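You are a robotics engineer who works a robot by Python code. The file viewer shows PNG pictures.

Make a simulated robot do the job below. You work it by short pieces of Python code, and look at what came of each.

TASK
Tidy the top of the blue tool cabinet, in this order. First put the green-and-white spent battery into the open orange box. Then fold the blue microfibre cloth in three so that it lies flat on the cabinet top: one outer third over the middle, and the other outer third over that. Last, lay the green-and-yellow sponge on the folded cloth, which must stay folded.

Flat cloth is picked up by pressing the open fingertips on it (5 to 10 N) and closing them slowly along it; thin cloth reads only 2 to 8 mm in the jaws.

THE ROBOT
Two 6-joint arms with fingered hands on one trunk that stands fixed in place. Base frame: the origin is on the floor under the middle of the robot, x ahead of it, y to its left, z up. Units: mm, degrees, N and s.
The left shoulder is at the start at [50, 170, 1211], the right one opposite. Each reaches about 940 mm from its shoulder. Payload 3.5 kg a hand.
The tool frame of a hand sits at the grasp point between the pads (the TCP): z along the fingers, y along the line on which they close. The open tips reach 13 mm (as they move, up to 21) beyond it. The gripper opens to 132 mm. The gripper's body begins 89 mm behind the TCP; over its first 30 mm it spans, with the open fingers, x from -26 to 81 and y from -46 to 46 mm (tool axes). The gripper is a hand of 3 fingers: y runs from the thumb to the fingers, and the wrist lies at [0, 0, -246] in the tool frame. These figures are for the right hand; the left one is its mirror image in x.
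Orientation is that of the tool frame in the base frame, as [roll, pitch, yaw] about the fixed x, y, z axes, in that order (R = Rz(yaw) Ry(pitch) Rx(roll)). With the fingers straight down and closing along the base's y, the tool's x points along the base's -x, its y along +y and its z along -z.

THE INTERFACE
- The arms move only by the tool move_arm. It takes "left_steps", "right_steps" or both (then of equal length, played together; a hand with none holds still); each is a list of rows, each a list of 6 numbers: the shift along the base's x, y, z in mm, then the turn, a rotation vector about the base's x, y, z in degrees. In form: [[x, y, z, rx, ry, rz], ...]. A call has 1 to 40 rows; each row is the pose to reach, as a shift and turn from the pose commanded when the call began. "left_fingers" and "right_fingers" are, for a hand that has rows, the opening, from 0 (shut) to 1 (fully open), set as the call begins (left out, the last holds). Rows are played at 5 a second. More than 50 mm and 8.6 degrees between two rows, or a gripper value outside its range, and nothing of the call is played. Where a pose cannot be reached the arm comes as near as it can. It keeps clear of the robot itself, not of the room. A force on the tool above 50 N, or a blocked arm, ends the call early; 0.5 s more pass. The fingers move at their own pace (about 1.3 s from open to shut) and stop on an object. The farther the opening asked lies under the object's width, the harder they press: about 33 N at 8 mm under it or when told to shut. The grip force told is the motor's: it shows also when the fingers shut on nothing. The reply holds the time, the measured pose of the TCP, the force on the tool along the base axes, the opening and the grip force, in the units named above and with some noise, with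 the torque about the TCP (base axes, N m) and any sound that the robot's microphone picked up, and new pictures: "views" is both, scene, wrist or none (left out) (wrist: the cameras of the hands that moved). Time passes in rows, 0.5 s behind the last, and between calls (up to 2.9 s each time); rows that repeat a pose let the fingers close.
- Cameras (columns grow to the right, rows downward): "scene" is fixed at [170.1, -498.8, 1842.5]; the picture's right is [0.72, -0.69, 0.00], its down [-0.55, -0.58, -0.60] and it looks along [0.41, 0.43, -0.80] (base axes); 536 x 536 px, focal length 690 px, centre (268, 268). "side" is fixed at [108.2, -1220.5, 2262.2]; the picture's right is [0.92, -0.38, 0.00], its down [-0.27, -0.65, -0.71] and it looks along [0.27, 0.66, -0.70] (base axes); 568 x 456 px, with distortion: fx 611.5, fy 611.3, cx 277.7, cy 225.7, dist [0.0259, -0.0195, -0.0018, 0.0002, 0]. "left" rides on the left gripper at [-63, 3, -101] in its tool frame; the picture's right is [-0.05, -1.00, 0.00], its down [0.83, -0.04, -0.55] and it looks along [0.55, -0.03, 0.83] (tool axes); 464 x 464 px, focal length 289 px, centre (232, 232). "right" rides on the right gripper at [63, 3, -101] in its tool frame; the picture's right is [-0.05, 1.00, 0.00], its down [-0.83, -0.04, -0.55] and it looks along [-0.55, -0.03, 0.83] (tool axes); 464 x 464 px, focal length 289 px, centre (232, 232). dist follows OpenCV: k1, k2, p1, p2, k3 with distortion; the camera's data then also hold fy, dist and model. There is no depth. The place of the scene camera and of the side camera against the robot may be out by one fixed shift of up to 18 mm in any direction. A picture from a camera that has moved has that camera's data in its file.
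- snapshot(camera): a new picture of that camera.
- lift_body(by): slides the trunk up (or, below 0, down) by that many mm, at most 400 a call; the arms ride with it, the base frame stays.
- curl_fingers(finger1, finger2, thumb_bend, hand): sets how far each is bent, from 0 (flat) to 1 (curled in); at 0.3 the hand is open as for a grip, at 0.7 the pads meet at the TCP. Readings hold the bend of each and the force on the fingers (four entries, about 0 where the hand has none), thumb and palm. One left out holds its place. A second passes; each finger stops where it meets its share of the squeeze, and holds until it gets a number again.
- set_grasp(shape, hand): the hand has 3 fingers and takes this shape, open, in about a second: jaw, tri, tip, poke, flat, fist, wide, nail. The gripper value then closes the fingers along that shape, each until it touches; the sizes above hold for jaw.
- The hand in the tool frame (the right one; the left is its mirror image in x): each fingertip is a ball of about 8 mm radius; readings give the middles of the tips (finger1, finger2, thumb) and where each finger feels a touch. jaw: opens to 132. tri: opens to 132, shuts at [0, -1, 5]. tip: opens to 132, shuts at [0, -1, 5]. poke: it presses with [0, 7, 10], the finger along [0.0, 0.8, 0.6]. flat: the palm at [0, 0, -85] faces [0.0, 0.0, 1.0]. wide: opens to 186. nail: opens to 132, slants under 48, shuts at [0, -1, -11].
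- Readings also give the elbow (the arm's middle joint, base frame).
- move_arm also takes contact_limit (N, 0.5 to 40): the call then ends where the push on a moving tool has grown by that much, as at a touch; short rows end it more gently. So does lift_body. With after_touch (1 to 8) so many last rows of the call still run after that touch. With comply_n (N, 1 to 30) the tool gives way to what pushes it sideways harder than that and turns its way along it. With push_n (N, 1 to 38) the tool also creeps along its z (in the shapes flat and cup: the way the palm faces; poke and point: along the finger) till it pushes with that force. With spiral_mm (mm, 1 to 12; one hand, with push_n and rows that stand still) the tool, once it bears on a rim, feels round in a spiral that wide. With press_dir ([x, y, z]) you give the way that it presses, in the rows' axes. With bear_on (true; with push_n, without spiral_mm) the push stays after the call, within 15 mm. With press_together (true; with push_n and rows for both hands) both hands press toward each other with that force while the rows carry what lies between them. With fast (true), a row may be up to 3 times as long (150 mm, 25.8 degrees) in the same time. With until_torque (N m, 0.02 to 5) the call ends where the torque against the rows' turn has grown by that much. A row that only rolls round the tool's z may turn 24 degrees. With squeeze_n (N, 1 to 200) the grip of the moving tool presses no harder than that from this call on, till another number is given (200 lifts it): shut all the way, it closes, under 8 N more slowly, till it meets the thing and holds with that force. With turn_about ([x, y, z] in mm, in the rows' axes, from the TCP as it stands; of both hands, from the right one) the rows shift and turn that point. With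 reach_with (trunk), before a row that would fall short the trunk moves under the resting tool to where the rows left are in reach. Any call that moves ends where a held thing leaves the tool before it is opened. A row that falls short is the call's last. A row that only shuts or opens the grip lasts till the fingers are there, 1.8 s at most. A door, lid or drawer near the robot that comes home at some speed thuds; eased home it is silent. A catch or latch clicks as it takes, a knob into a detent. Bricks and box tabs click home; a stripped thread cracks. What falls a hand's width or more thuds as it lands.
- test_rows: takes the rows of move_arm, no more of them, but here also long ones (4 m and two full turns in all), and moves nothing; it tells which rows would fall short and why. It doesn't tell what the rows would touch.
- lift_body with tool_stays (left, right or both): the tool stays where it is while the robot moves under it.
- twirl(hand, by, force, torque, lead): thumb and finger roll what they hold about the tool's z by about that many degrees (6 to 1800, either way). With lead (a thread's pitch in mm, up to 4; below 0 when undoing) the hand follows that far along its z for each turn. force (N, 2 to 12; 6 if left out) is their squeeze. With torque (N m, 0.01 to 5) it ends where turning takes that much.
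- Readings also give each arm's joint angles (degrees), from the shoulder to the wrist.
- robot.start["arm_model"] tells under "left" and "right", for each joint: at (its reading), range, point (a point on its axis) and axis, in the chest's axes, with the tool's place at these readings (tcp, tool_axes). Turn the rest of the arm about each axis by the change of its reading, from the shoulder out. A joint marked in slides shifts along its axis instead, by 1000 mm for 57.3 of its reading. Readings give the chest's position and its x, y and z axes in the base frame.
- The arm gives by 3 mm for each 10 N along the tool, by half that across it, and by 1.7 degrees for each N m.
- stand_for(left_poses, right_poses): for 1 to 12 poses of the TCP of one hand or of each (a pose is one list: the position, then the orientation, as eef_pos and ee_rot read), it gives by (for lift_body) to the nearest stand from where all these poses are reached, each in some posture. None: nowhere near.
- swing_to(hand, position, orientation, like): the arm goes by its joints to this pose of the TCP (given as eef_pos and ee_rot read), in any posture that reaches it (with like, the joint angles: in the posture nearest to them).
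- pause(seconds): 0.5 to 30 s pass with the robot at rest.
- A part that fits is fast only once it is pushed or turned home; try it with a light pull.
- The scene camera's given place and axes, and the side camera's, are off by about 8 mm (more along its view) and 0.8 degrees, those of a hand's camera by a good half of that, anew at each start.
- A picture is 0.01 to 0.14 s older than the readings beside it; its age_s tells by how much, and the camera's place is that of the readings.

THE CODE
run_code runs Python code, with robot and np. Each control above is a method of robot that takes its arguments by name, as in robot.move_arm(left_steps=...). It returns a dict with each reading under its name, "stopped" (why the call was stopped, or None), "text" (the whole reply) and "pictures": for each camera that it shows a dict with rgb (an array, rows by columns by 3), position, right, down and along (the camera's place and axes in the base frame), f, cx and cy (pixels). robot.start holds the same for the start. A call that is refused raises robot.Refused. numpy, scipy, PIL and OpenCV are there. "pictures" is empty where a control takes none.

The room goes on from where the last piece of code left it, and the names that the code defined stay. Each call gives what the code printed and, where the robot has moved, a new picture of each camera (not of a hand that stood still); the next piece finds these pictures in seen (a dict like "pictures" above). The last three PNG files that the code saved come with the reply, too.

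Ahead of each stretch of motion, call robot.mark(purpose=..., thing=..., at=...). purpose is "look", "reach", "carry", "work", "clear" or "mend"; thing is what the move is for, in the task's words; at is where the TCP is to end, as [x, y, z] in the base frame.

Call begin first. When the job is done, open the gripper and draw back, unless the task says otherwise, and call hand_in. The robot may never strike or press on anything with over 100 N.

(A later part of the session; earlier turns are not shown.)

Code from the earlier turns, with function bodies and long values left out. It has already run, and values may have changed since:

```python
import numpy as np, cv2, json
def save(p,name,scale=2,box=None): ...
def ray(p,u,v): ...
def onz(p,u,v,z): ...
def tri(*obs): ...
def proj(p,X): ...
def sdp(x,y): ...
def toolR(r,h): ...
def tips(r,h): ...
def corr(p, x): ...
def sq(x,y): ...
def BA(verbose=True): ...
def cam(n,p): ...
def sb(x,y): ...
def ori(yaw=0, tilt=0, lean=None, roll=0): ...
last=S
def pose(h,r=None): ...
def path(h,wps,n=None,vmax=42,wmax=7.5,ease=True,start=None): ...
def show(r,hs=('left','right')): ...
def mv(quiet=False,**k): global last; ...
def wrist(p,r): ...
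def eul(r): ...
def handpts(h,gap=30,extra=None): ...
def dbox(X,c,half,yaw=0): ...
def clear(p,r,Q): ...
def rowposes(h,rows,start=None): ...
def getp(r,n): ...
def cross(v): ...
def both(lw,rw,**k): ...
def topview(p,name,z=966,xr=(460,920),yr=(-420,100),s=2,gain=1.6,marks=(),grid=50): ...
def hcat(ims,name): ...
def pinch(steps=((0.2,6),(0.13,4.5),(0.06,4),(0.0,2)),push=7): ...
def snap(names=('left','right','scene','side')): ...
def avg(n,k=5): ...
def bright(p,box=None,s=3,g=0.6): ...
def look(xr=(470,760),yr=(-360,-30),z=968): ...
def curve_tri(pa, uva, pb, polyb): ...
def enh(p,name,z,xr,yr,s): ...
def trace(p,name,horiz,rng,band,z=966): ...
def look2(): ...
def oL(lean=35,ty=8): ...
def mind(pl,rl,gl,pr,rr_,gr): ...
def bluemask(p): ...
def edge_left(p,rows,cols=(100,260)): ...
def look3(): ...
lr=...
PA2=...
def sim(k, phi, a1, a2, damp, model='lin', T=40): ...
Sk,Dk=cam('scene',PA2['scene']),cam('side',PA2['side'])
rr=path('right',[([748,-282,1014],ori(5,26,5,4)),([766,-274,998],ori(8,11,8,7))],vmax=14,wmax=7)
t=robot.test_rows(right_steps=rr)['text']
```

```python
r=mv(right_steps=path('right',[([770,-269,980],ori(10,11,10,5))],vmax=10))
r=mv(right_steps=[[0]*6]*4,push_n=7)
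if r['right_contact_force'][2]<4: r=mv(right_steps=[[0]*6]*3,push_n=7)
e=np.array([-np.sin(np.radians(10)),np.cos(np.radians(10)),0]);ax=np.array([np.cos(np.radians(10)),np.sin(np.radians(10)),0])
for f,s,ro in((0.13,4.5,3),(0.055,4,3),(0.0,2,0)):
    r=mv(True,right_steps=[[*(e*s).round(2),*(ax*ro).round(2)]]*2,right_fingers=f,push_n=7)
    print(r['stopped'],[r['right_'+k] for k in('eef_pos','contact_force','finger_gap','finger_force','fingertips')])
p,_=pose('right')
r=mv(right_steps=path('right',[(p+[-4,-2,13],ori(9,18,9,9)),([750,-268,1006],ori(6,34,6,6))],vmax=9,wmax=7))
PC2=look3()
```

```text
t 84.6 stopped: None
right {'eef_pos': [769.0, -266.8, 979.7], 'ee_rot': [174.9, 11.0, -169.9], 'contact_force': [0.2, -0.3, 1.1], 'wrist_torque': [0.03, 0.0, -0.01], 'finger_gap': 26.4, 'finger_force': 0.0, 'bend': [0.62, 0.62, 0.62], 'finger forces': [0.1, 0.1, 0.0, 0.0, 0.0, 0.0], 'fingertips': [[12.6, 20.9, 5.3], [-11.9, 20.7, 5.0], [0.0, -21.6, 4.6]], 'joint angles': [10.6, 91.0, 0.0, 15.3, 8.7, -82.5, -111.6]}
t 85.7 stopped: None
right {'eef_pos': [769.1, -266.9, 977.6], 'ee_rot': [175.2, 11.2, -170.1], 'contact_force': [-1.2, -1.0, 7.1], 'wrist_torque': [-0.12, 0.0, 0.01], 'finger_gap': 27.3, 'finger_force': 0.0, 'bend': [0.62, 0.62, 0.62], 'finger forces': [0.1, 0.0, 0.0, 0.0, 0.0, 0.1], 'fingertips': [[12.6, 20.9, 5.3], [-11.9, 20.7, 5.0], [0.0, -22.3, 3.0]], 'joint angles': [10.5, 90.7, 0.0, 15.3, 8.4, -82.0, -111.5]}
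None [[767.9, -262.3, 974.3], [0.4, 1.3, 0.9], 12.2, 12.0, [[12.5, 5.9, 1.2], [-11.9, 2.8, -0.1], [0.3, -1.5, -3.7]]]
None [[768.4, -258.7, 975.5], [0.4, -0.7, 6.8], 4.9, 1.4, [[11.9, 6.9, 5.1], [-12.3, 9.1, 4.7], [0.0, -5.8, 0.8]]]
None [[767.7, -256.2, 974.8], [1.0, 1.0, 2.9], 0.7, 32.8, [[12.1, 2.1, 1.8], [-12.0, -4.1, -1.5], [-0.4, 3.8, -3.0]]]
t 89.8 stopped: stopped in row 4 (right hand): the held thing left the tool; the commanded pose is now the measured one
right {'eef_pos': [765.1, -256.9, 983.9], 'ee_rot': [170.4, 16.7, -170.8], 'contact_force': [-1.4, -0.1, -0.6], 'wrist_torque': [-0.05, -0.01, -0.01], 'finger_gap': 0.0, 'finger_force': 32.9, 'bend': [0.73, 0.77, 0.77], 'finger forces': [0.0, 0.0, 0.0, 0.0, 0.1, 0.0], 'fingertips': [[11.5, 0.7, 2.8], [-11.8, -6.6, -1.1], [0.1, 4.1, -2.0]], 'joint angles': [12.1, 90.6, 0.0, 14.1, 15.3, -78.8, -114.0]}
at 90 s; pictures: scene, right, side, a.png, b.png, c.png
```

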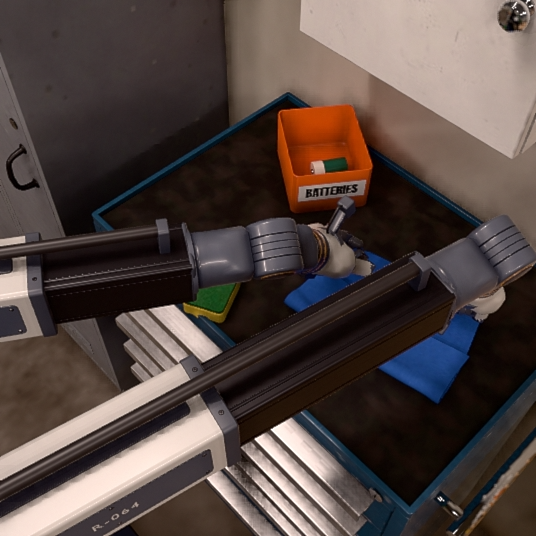

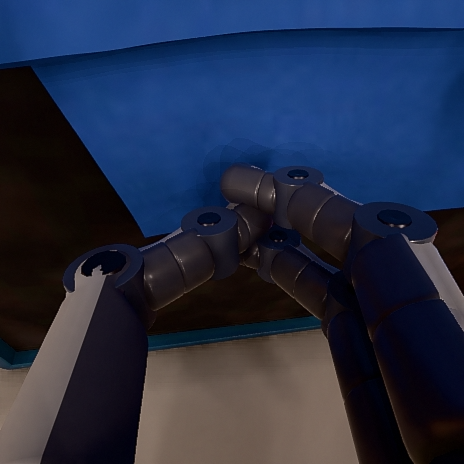

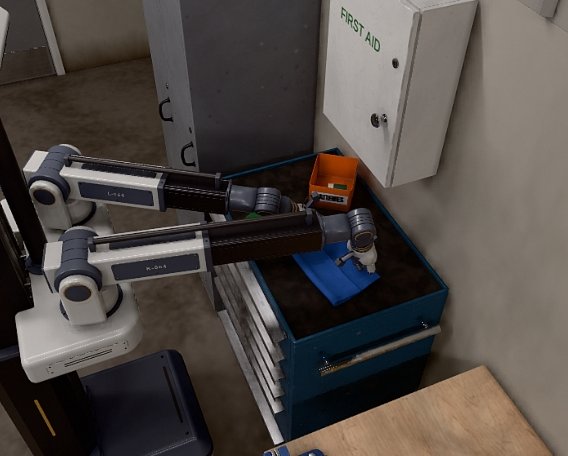

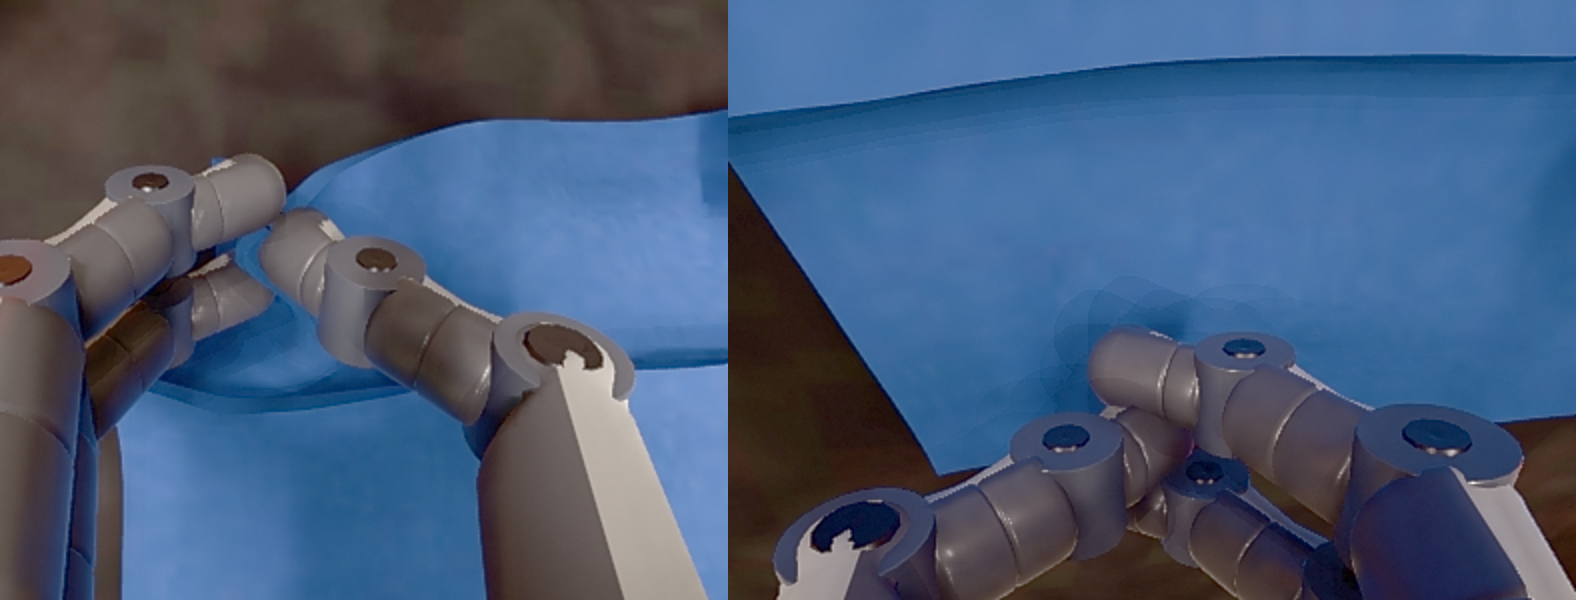

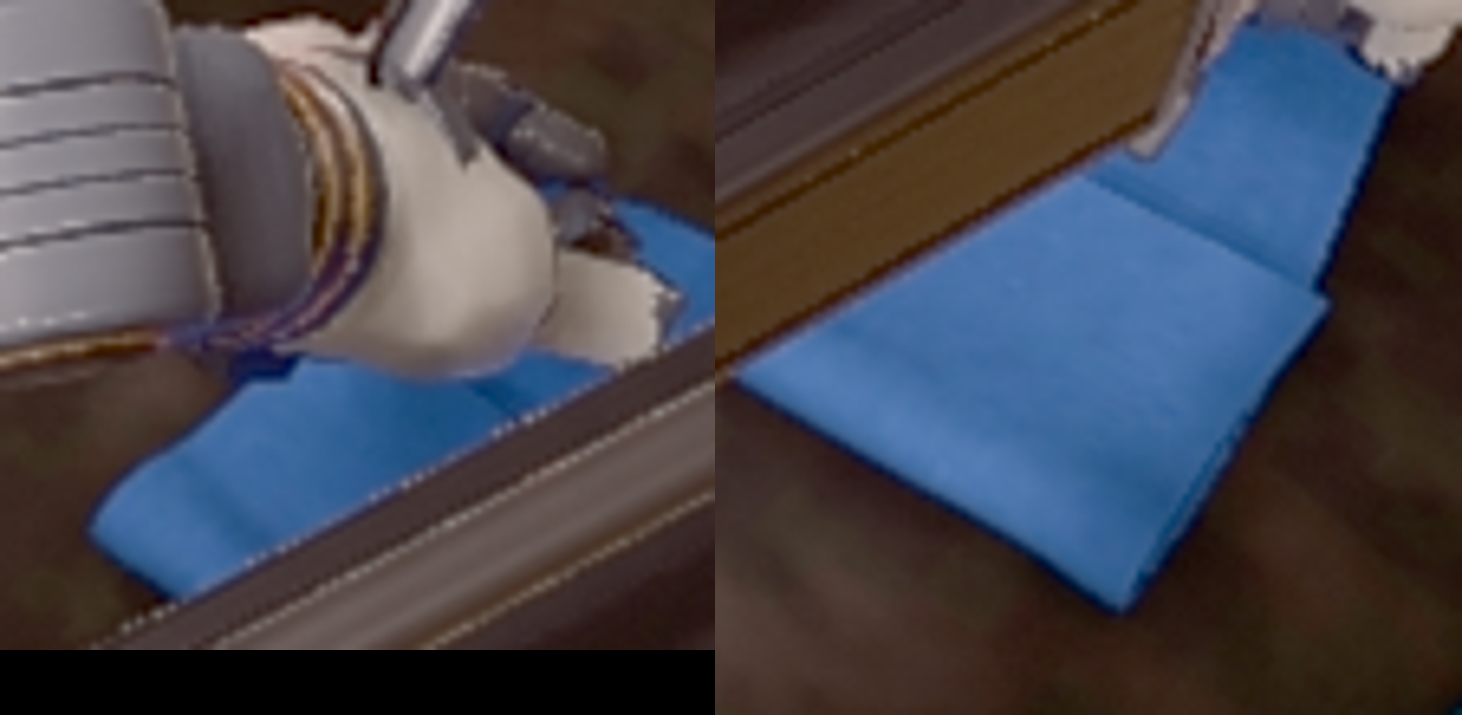

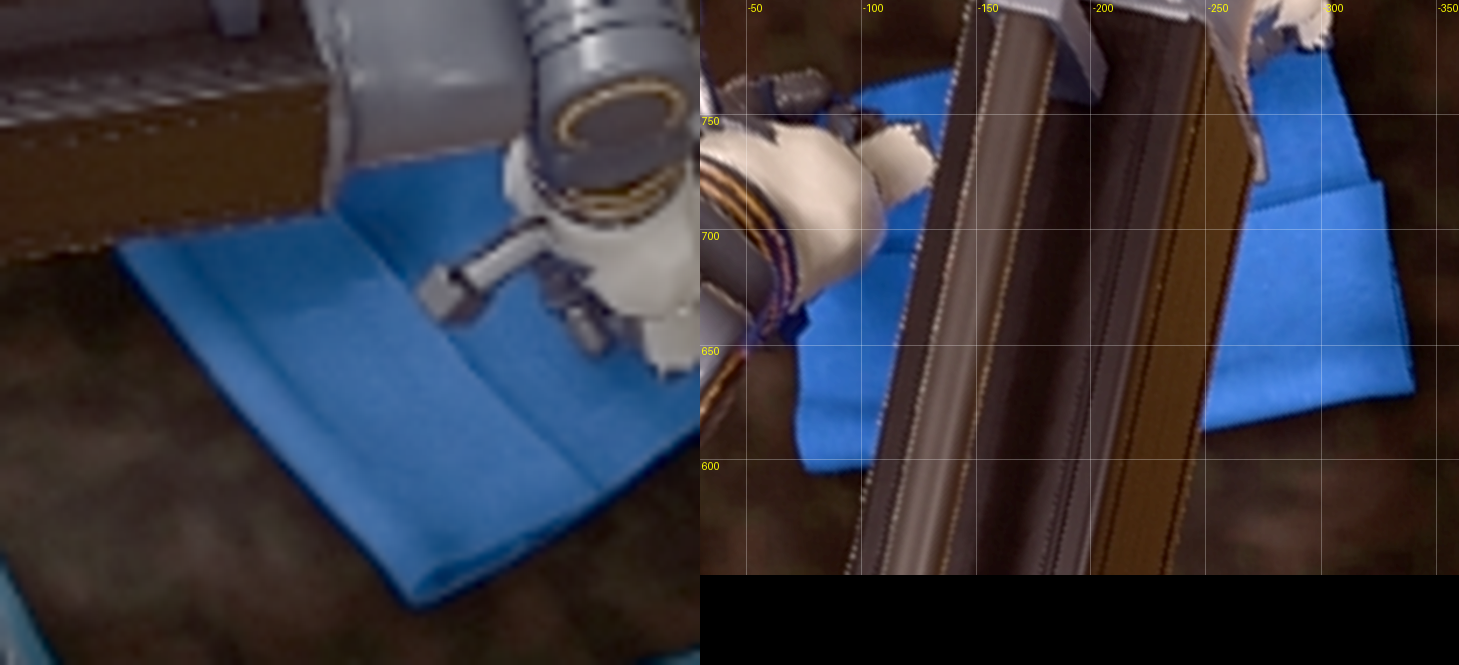

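```python
robot.mark(purpose='mend',thing='blue microfibre cloth',at=[634,-296,980])
rr=path('right',[([735,-272,1003],ori(8,8,8,4)),([692,-287,996],ori(8,1,8)),([688,-289,979.5],ori(8))],vmax=16,wmax=6)
r=mv(right_steps=rr,right_fingers=0.26)
p,_=pose('right');q,ql=pose('left')
dz=0 if r['right_contact_force'][2]>1.5 else -1
lr,rr=both([(q+[-14,-4,-5],ori(-1,44,-1))],[(p+[-55,-5,dz],ori(-2))],vmax=10,wmax=4)
r=mv(left_steps=lr,right_steps=rr)
PD2=look3()
```

```text
t 92.1 stopped: None
right {'eef_pos': [687.7, -289.1, 980.2], 'ee_rot': [-179.8, 0.3, -171.8], 'contact_force': [0.4, 0.1, 3.2], 'wrist_torque': [0.03, 0.0, 0.01], 'finger_gap': 32.2, 'finger_force': 0.2, 'bend': [0.6, 0.6, 0.6], 'finger forces': [0.0, 0.0, 0.0, 0.0, 0.0, 0.0], 'fingertips': [[12.5, 25.1, 4.9], [-11.6, 25.0, 4.4], [-0.1, -26.0, 4.3]], 'joint angles': [10.7, 91.5, 0.0, 13.0, 0.0, -91.1, -108.8]}
t 93.5 stopped: None
left {'eef_pos': [704.5, -110.3, 1006.3], 'ee_rot': [179.7, 44.2, 178.9], 'contact_force': [0.6, 0.9, -0.1], 'wrist_torque': [0.0, 0.02, 0.0], 'finger_gap': 6.2, 'finger_force': 32.6, 'bend': [0.71, 0.71, 0.7], 'finger forces': [0.0, 0.1, 0.0, 0.1, 0.1, 0.0], 'fingertips': [[-13.1, 6.9, 2.8], [12.4, 7.2, 3.2], [1.0, -5.1, -0.5]], 'joint angles': [-30.0, 87.3, 0.0, 7.9, -26.4, -50.0, 129.3]}
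right {'eef_pos': [632.4, -294.3, 979.6], 'ee_rot': [179.5, 0.0, 177.8], 'contact_force': [-0.1, -0.5, 2.0], 'wrist_torque': [-0.01, -0.01, -0.01], 'finger_gap': 34.7, 'finger_force': 0.1, 'bend': [0.6, 0.6, 0.59], 'finger forces': [0.1, 0.0, 0.0, 0.0, 0.1, 0.1], 'fingertips': [[12.0, 24.2, 4.7], [-11.6, 25.0, 4.4], [-0.1, -26.0, 4.3]], 'joint angles': [12.3, 91.7, 0.0, 10.0, 0.6, -91.7, -100.1]}
at 94 s; pictures: scene, right, left, side, a.png, b.png, c.png
```

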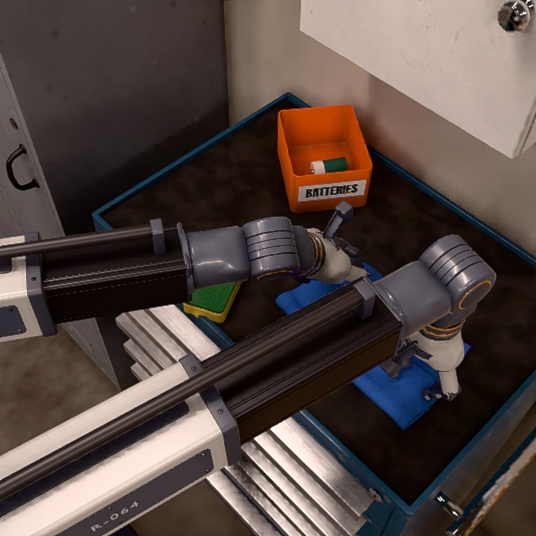

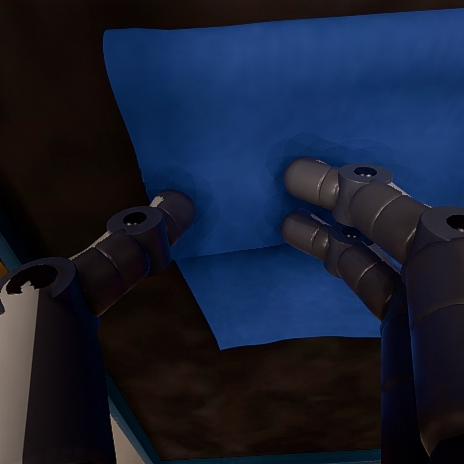

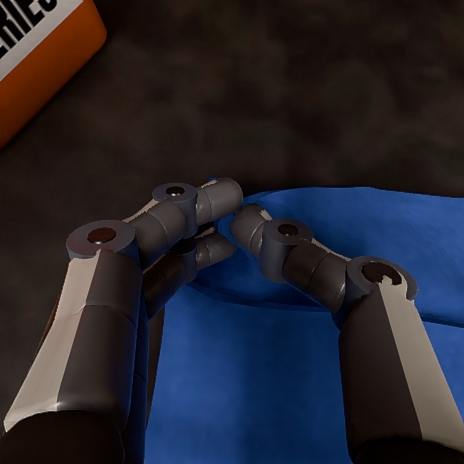

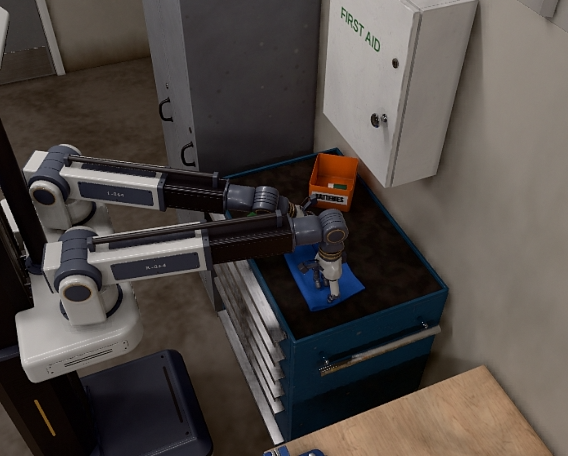

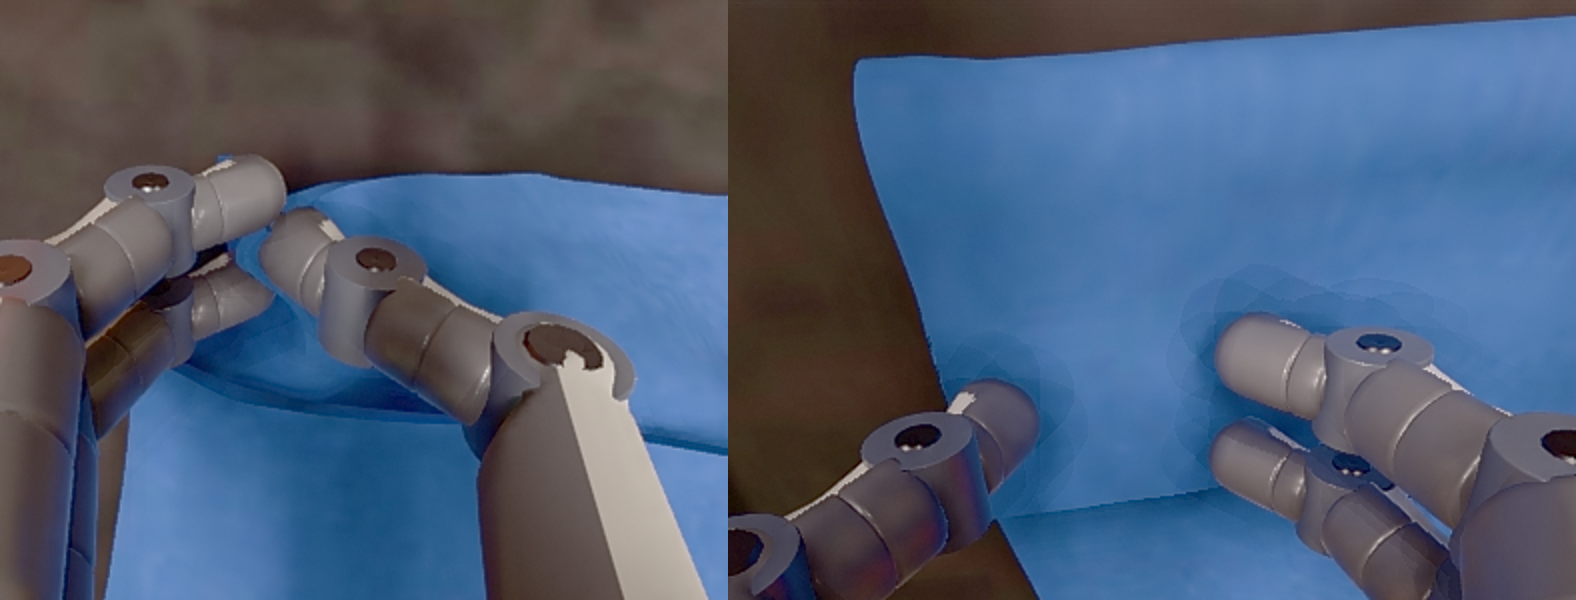

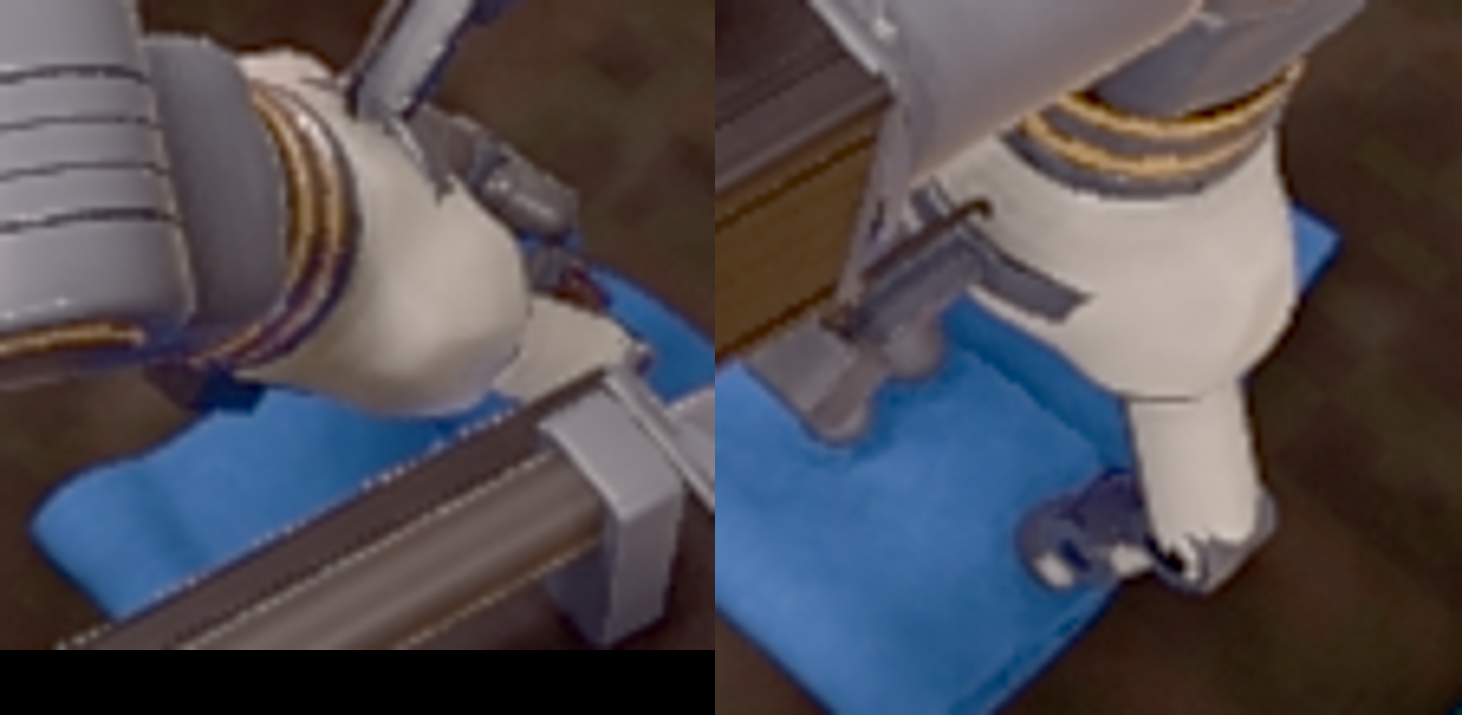

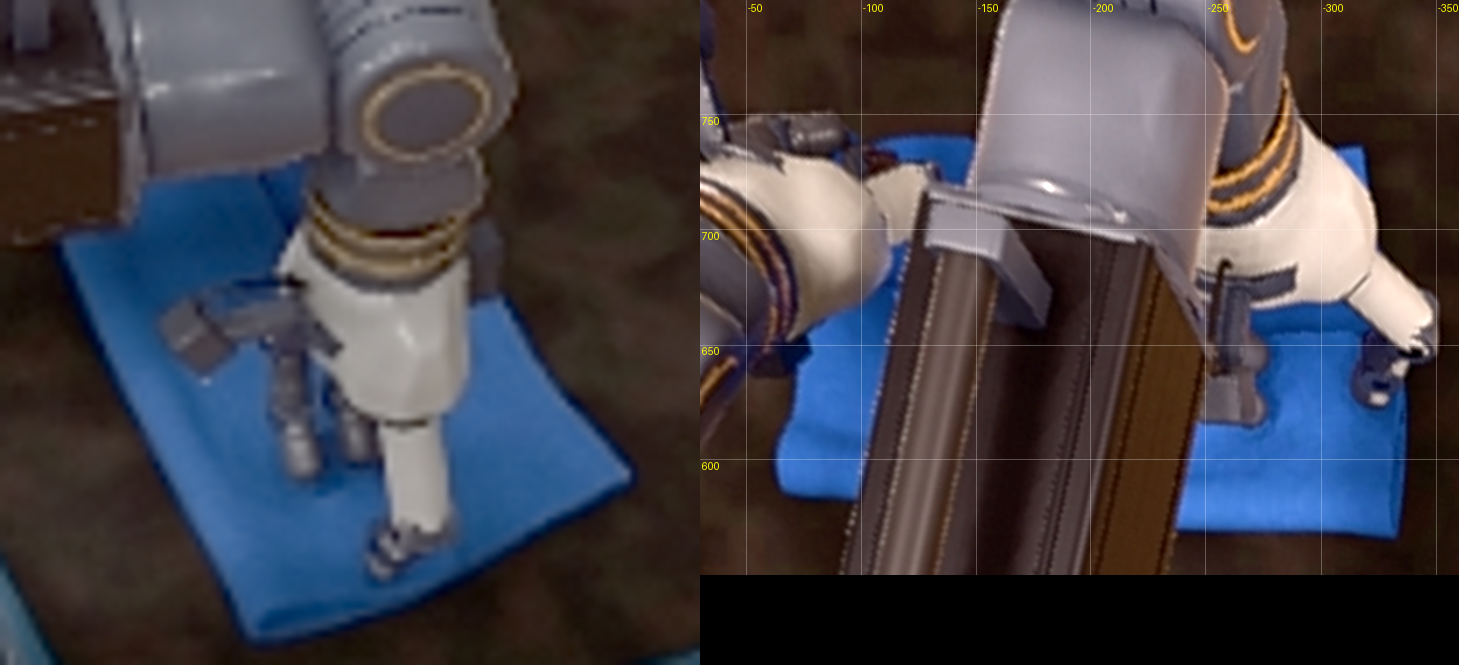

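```python
look3()
print(last['text'])
```

```text
clock: 93.5
left_eef_pos: [704.5, -110.3, 1006.3]
left_ee_rot: [179.7, 44.2, 178.9]
left_contact_force: [0.6, 0.9, -0.1]
left_wrist_torque: [0.0, 0.02, 0.0]
left_finger_gap: 6.2
left_finger_force: 32.6
left_shape: jaw
left_bend: [0.71, 0.71, 0.7]
left_finger forces: [0.0, 0.1, 0.0, 0.1, 0.1, 0.0]
left_fingertips: [[-13.1, 6.9, 2.8], [12.4, 7.2, 3.2], [1.0, -5.1, -0.5]]
left_joint angles: [-30.0, 87.3, 0.0, 7.9, -26.4, -50.0, 129.3]
left_elbow: [442.0, -58.3, 1187.8]
right_eef_pos: [632.4, -294.3, 979.6]
right_ee_rot: [179.5, 0.0, 177.8]
right_contact_force: [-0.1, -0.5, 2.0]
right_wrist_torque: [-0.01, -0.01, -0.01]
right_finger_gap: 34.7
right_finger_force: 0.1
right_shape: jaw
right_bend: [0.6, 0.6, 0.59]
right_finger forces: [0.1, 0.0, 0.0, 0.0, 0.1, 0.1]
right_fingertips: [[12.0, 24.2, 4.7], [-11.6, 25.0, 4.4], [-0.1, -26.0, 4.3]]
right_joint angles: [12.3, 91.7, 0.0, 10.0, 0.6, -91.7, -100.1]
right_elbow: [531.0, -277.2, 1222.7]
left joints allow a turn about the tool's z of: [300.0, -40.0]
right joints allow a turn about the tool's z of: [270.0, -70.0]
trunk travel left (down, up): [-696.0, 14.0]
chest position: [1.7, -0.1, 1210.9]
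chest axes: [[1.0, 0.0, -0.0009], [0.0, 1.0, 0.0005], [0.0009, -0.0005, 1.0]]
at 94 s; pictures: a.png, b.png, c.png
```

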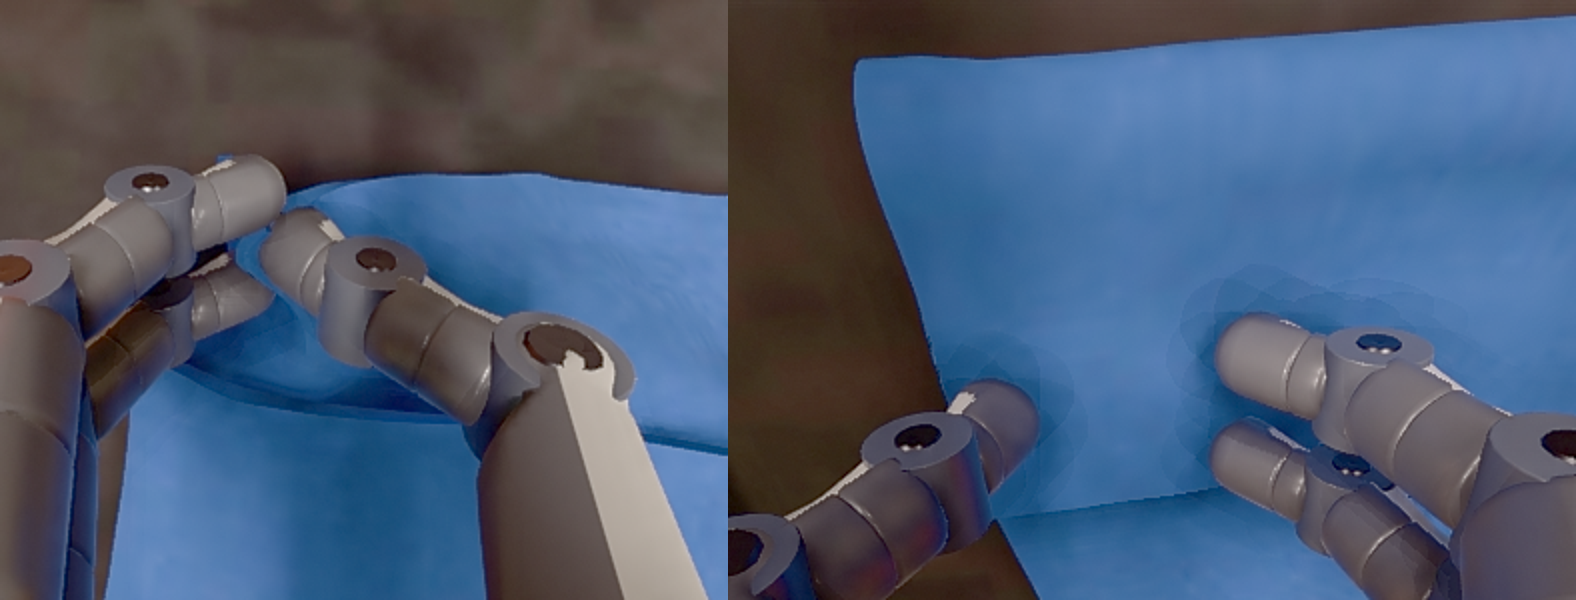

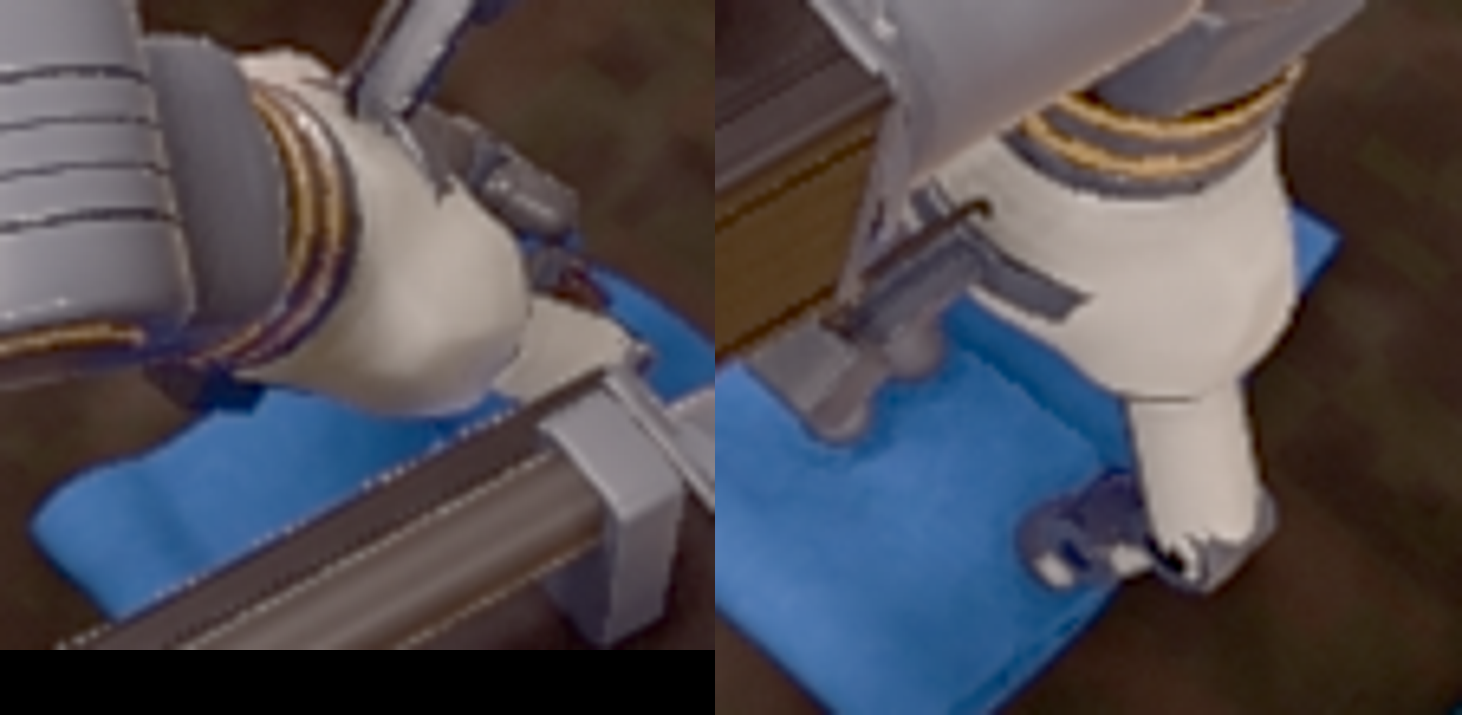

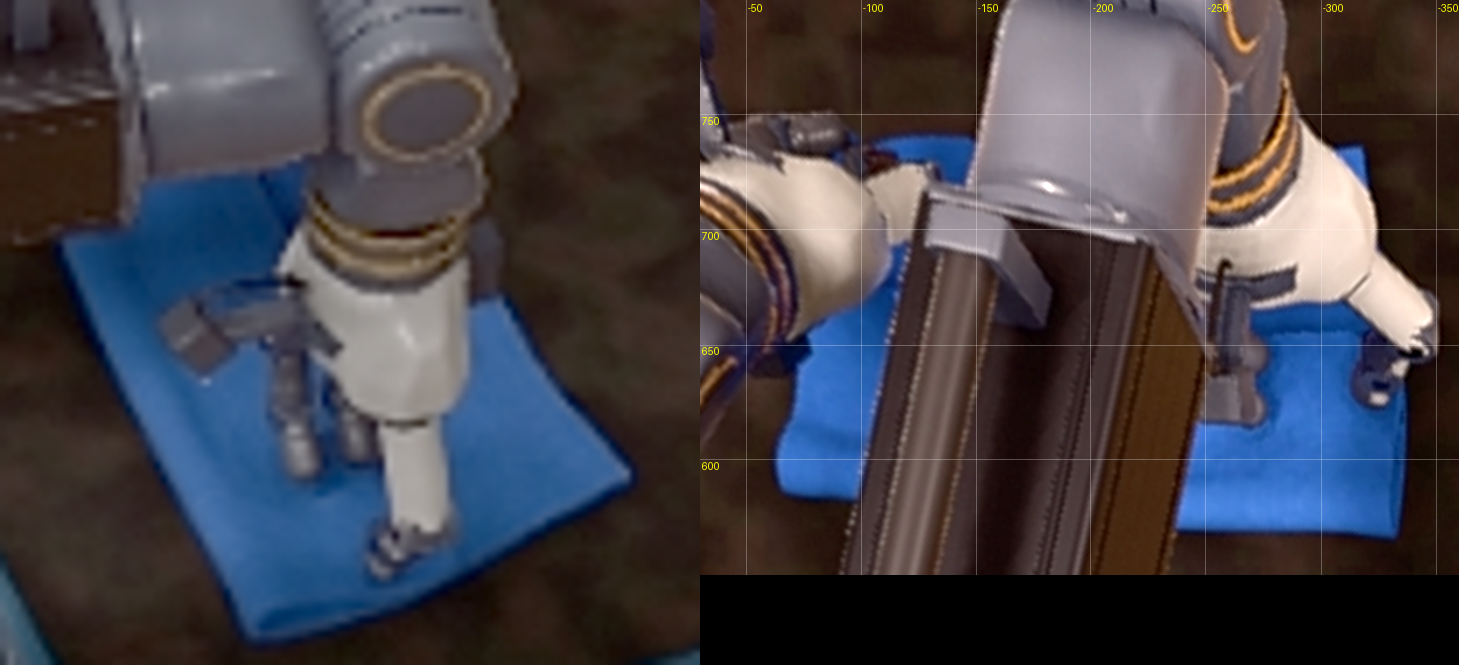

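```python
robot.mark(purpose="mend",thing="blue microfibre cloth",at=[723,-283,980])
rw=path('right',[((636,-294,996),None),((690,-288,1003),None),((722,-283,996),ori(-2))],vmax=30)
print(robot.test_rows(right_steps=rw)['text'])
r=mv(right_steps=rw,right_fingers=0.26)
P={n:avg(n,4) for n in('left','right','scene','side')}
t=tips(last,'right');print(t)
hcat([topview(P['right'],'right',z=967,xr=(620,800),yr=(-370,-190),s=4,marks=t,grid=20),topview(P['scene'],'scene',z=967,xr=(620,800),yr=(-370,-190),s=4,marks=t,grid=20)],'a.png')
hcat([bright(P['left'],(100,100,464,400),2,0.55),bright(P['right'],(40,0,464,400),2,0.55)],'b.png')
```

```text
every row is in reach
right fingertips at the last pose, as now bent (base frame): [[711.0, -258.0, 991.0], [735.0, -259.0, 991.0], [721.0, -310.0, 992.0]]
t 94.9 stopped: None
right {'eef_pos': [723.4, -284.0, 997.9], 'ee_rot': [-179.9, -0.1, 177.8], 'contact_force': [0.3, 0.7, 0.1], 'wrist_torque': [-0.02, -0.01, -0.01], 'finger_gap': 34.2, 'finger_force': 0.1, 'bend': [0.6, 0.6, 0.6], 'finger forces': [0.1, 0.0, 0.0, 0.1, 0.1, 0.0], 'fingertips': [[12.0, 24.2, 4.7], [-11.6, 25.0, 4.4], [-0.1, -26.0, 4.3]], 'joint angles': [9.5, 92.9, 0.0, 15.0, -0.2, -93.1, -97.4]}
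[[ 712.32926129 -259.36510052  993.17872138]
 [ 735.94308127 -259.47113911  993.43613445]
 [ 722.4941363  -309.99184935  993.64521703]]
at 95 s; pictures: scene, right, side, a.png, b.png
```

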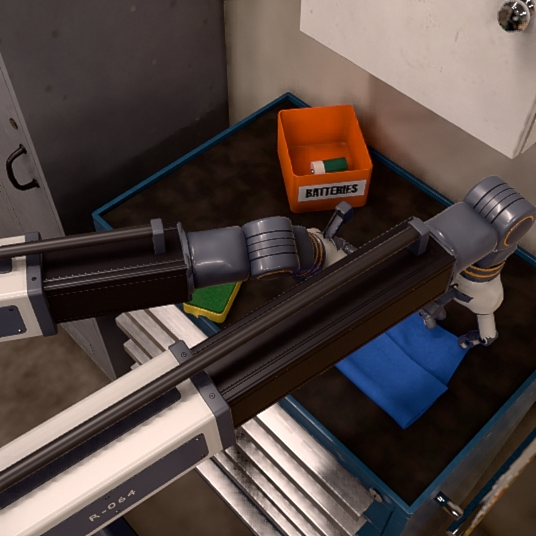

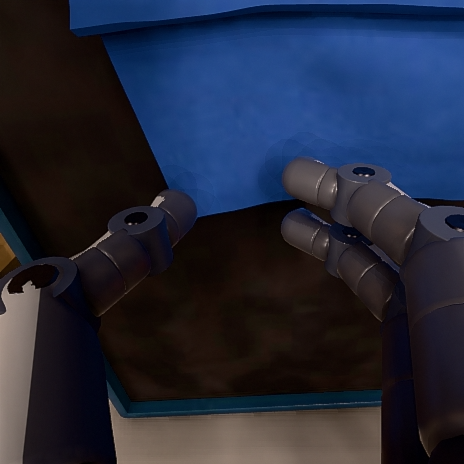

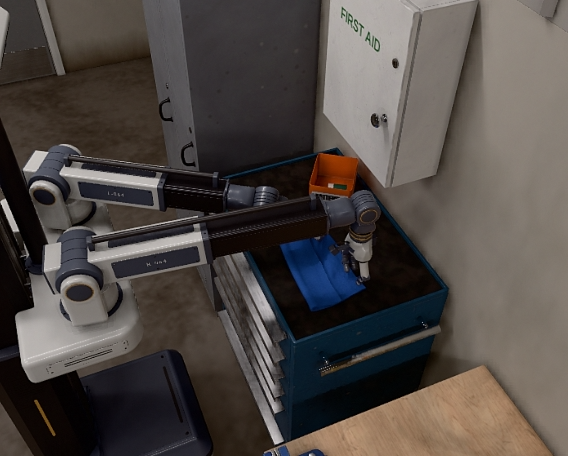

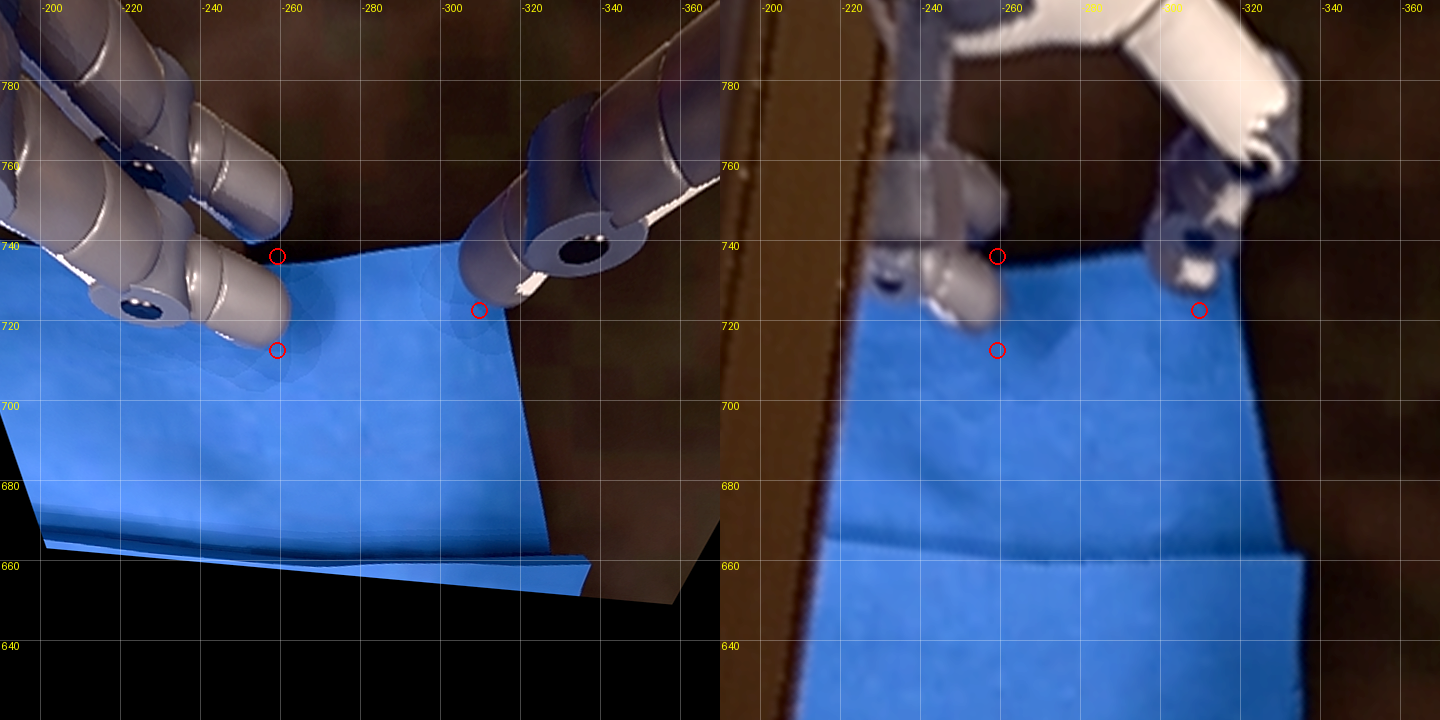

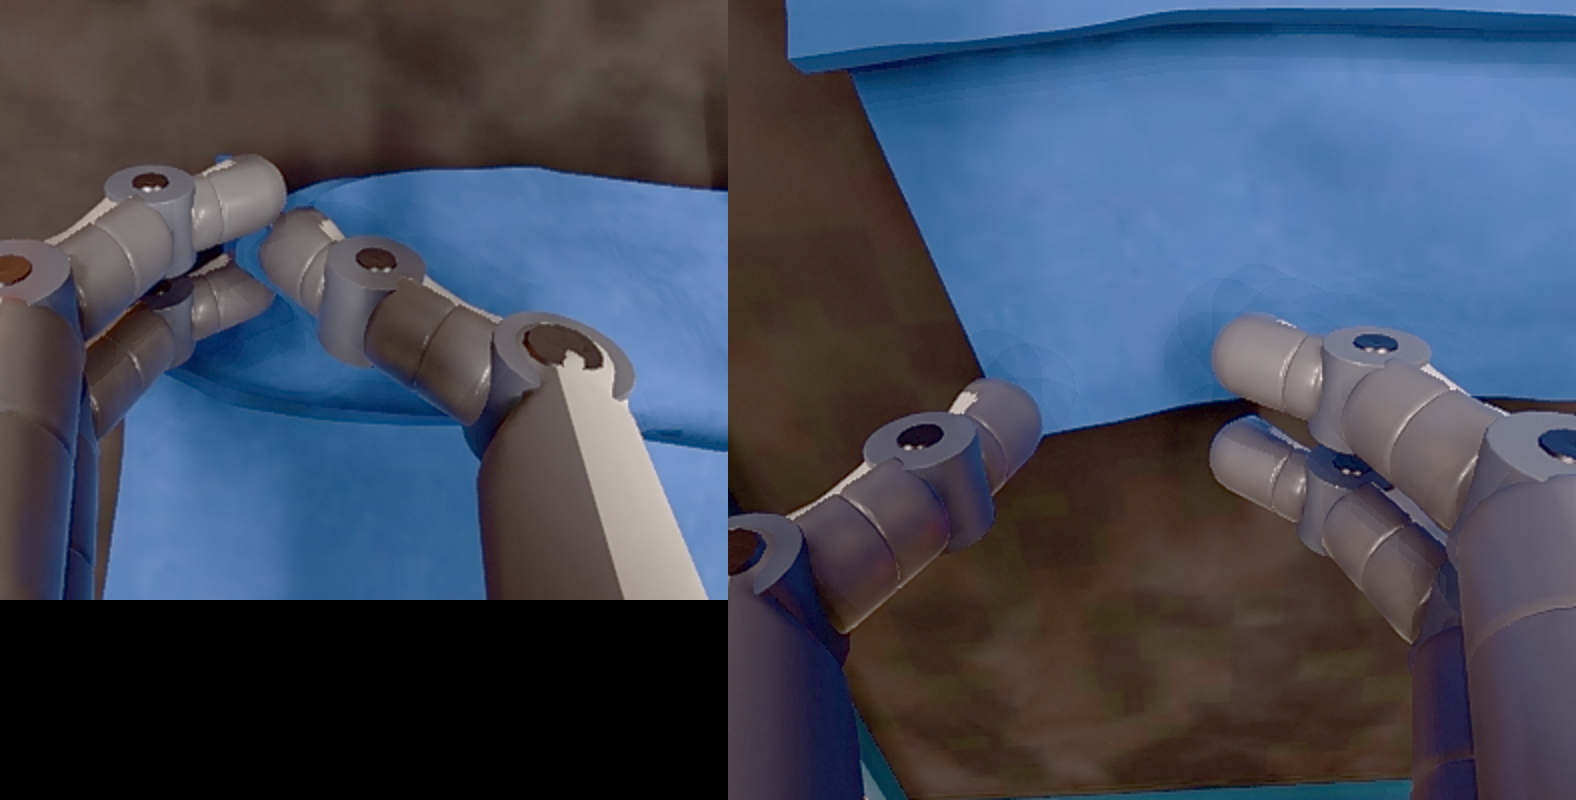

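```python
rw=path('right',[((723.5,-279.5,986),ori(-1)),((723.5,-279.5,979.5),None)],n=3)
r=mv(right_steps=rw)
r=mv(right_steps=[[0]*6]*4,push_n=7)
```

```text
t 95.9 stopped: None
right {'eef_pos': [722.5, -280.4, 978.0], 'ee_rot': [-179.8, 0.0, 179.1], 'contact_force': [0.5, -0.4, 0.2], 'wrist_torque': [0.01, 0.0, 0.01], 'finger_gap': 34.2, 'finger_force': 0.1, 'bend': [0.6, 0.6, 0.6], 'finger forces': [0.0, 0.1, 0.0, 0.0, 0.0, 0.0], 'fingertips': [[12.0, 24.2, 4.7], [-11.6, 25.0, 4.4], [-0.1, -26.0, 4.3]], 'joint angles': [9.1, 91.3, 0.0, 14.9, -0.2, -91.3, -98.3]}
t 97.0 stopped: None
right {'eef_pos': [722.5, -278.4, 976.5], 'ee_rot': [-179.8, 0.1, 179.1], 'contact_force': [-0.5, 0.5, 7.0], 'wrist_torque': [0.06, 0.0, 0.02], 'finger_gap': 35.2, 'finger_force': 0.0, 'bend': [0.6, 0.6, 0.59], 'finger forces': [0.0, 0.1, 0.1, 0.0, 0.0, 0.0], 'fingertips': [[12.0, 24.2, 4.7], [-11.6, 25.0, 4.4], [-0.1, -26.0, 4.3]], 'joint angles': [9.2, 91.1, 0.0, 14.9, -0.2, -91.0, -98.3]}
at 97 s; pictures: scene, right, side
```

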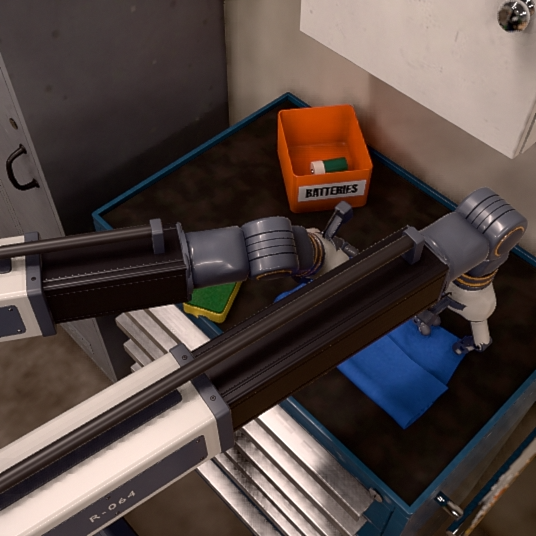

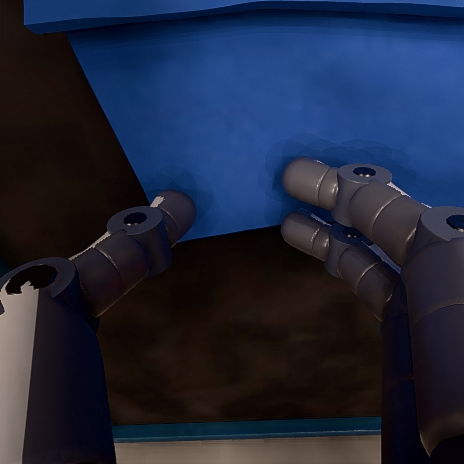

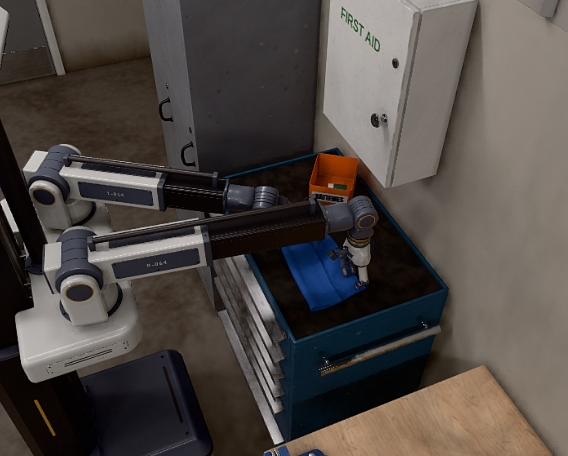

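```python
for f,s in ((0.2,6),(0.13,4.5),(0.06,4),(0.0,2)):
    r=mv(True,right_steps=[[0,s,0,0,0,0]]*2,right_fingers=f,push_n=7)
    print(r['stopped'],[(r[h+'_eef_pos'],r[h+'_contact_force'],r[h+'_finger_gap'],r[h+'_finger_force'],r[h+'_fingertips']) for h in('right',)])
P={n:avg(n,4) for n in('left','right','scene','side')}
t=tips(last,'right');print(t)
hcat([topview(P['right'],'right',z=967,xr=(620,800),yr=(-370,-190),s=4,marks=t,grid=20),topview(P['scene'],'scene',z=967,xr=(620,800),yr=(-370,-190),s=4,marks=t,grid=20)],'a.png')
hcat([bright(P['left'],(100,100,464,400),2,0.55),bright(P['right'],(40,0,464,400),2,0.55)],'b.png')
```

```text
None [([721.8, -273.7, 973.0], [-0.2, 0.2, 1.9], 17.0, 7.7, [[12.6, 7.7, 2.7], [-11.8, 10.6, 2.0], [-0.1, -6.1, -2.5]])]
None [([723.3, -268.9, 975.0], [-0.1, -0.5, 9.1], 19.0, 1.2, [[12.0, 15.8, 4.1], [-11.6, 14.7, 3.7], [0.9, -17.2, 2.6]])]
None [([721.8, -265.8, 973.1], [0.4, -0.8, 2.9], 11.6, 22.9, [[12.1, 6.9, 1.2], [-11.9, 7.4, 1.6], [0.0, -5.5, 0.1]])]
None [([721.9, -263.6, 974.1], [0.1, -2.0, 7.2], 9.7, 33.5, [[11.6, 5.4, 1.9], [-12.2, 8.1, 3.5], [0.0, -5.5, 0.1]])]
[[ 710.39577594 -258.01176848  972.1623475 ]
 [ 734.23907649 -255.73878108  970.54353708]
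 [ 721.80400192 -269.09972633  974.03839937]]
at 100 s; pictures: scene, right, side, a.png, b.png
```

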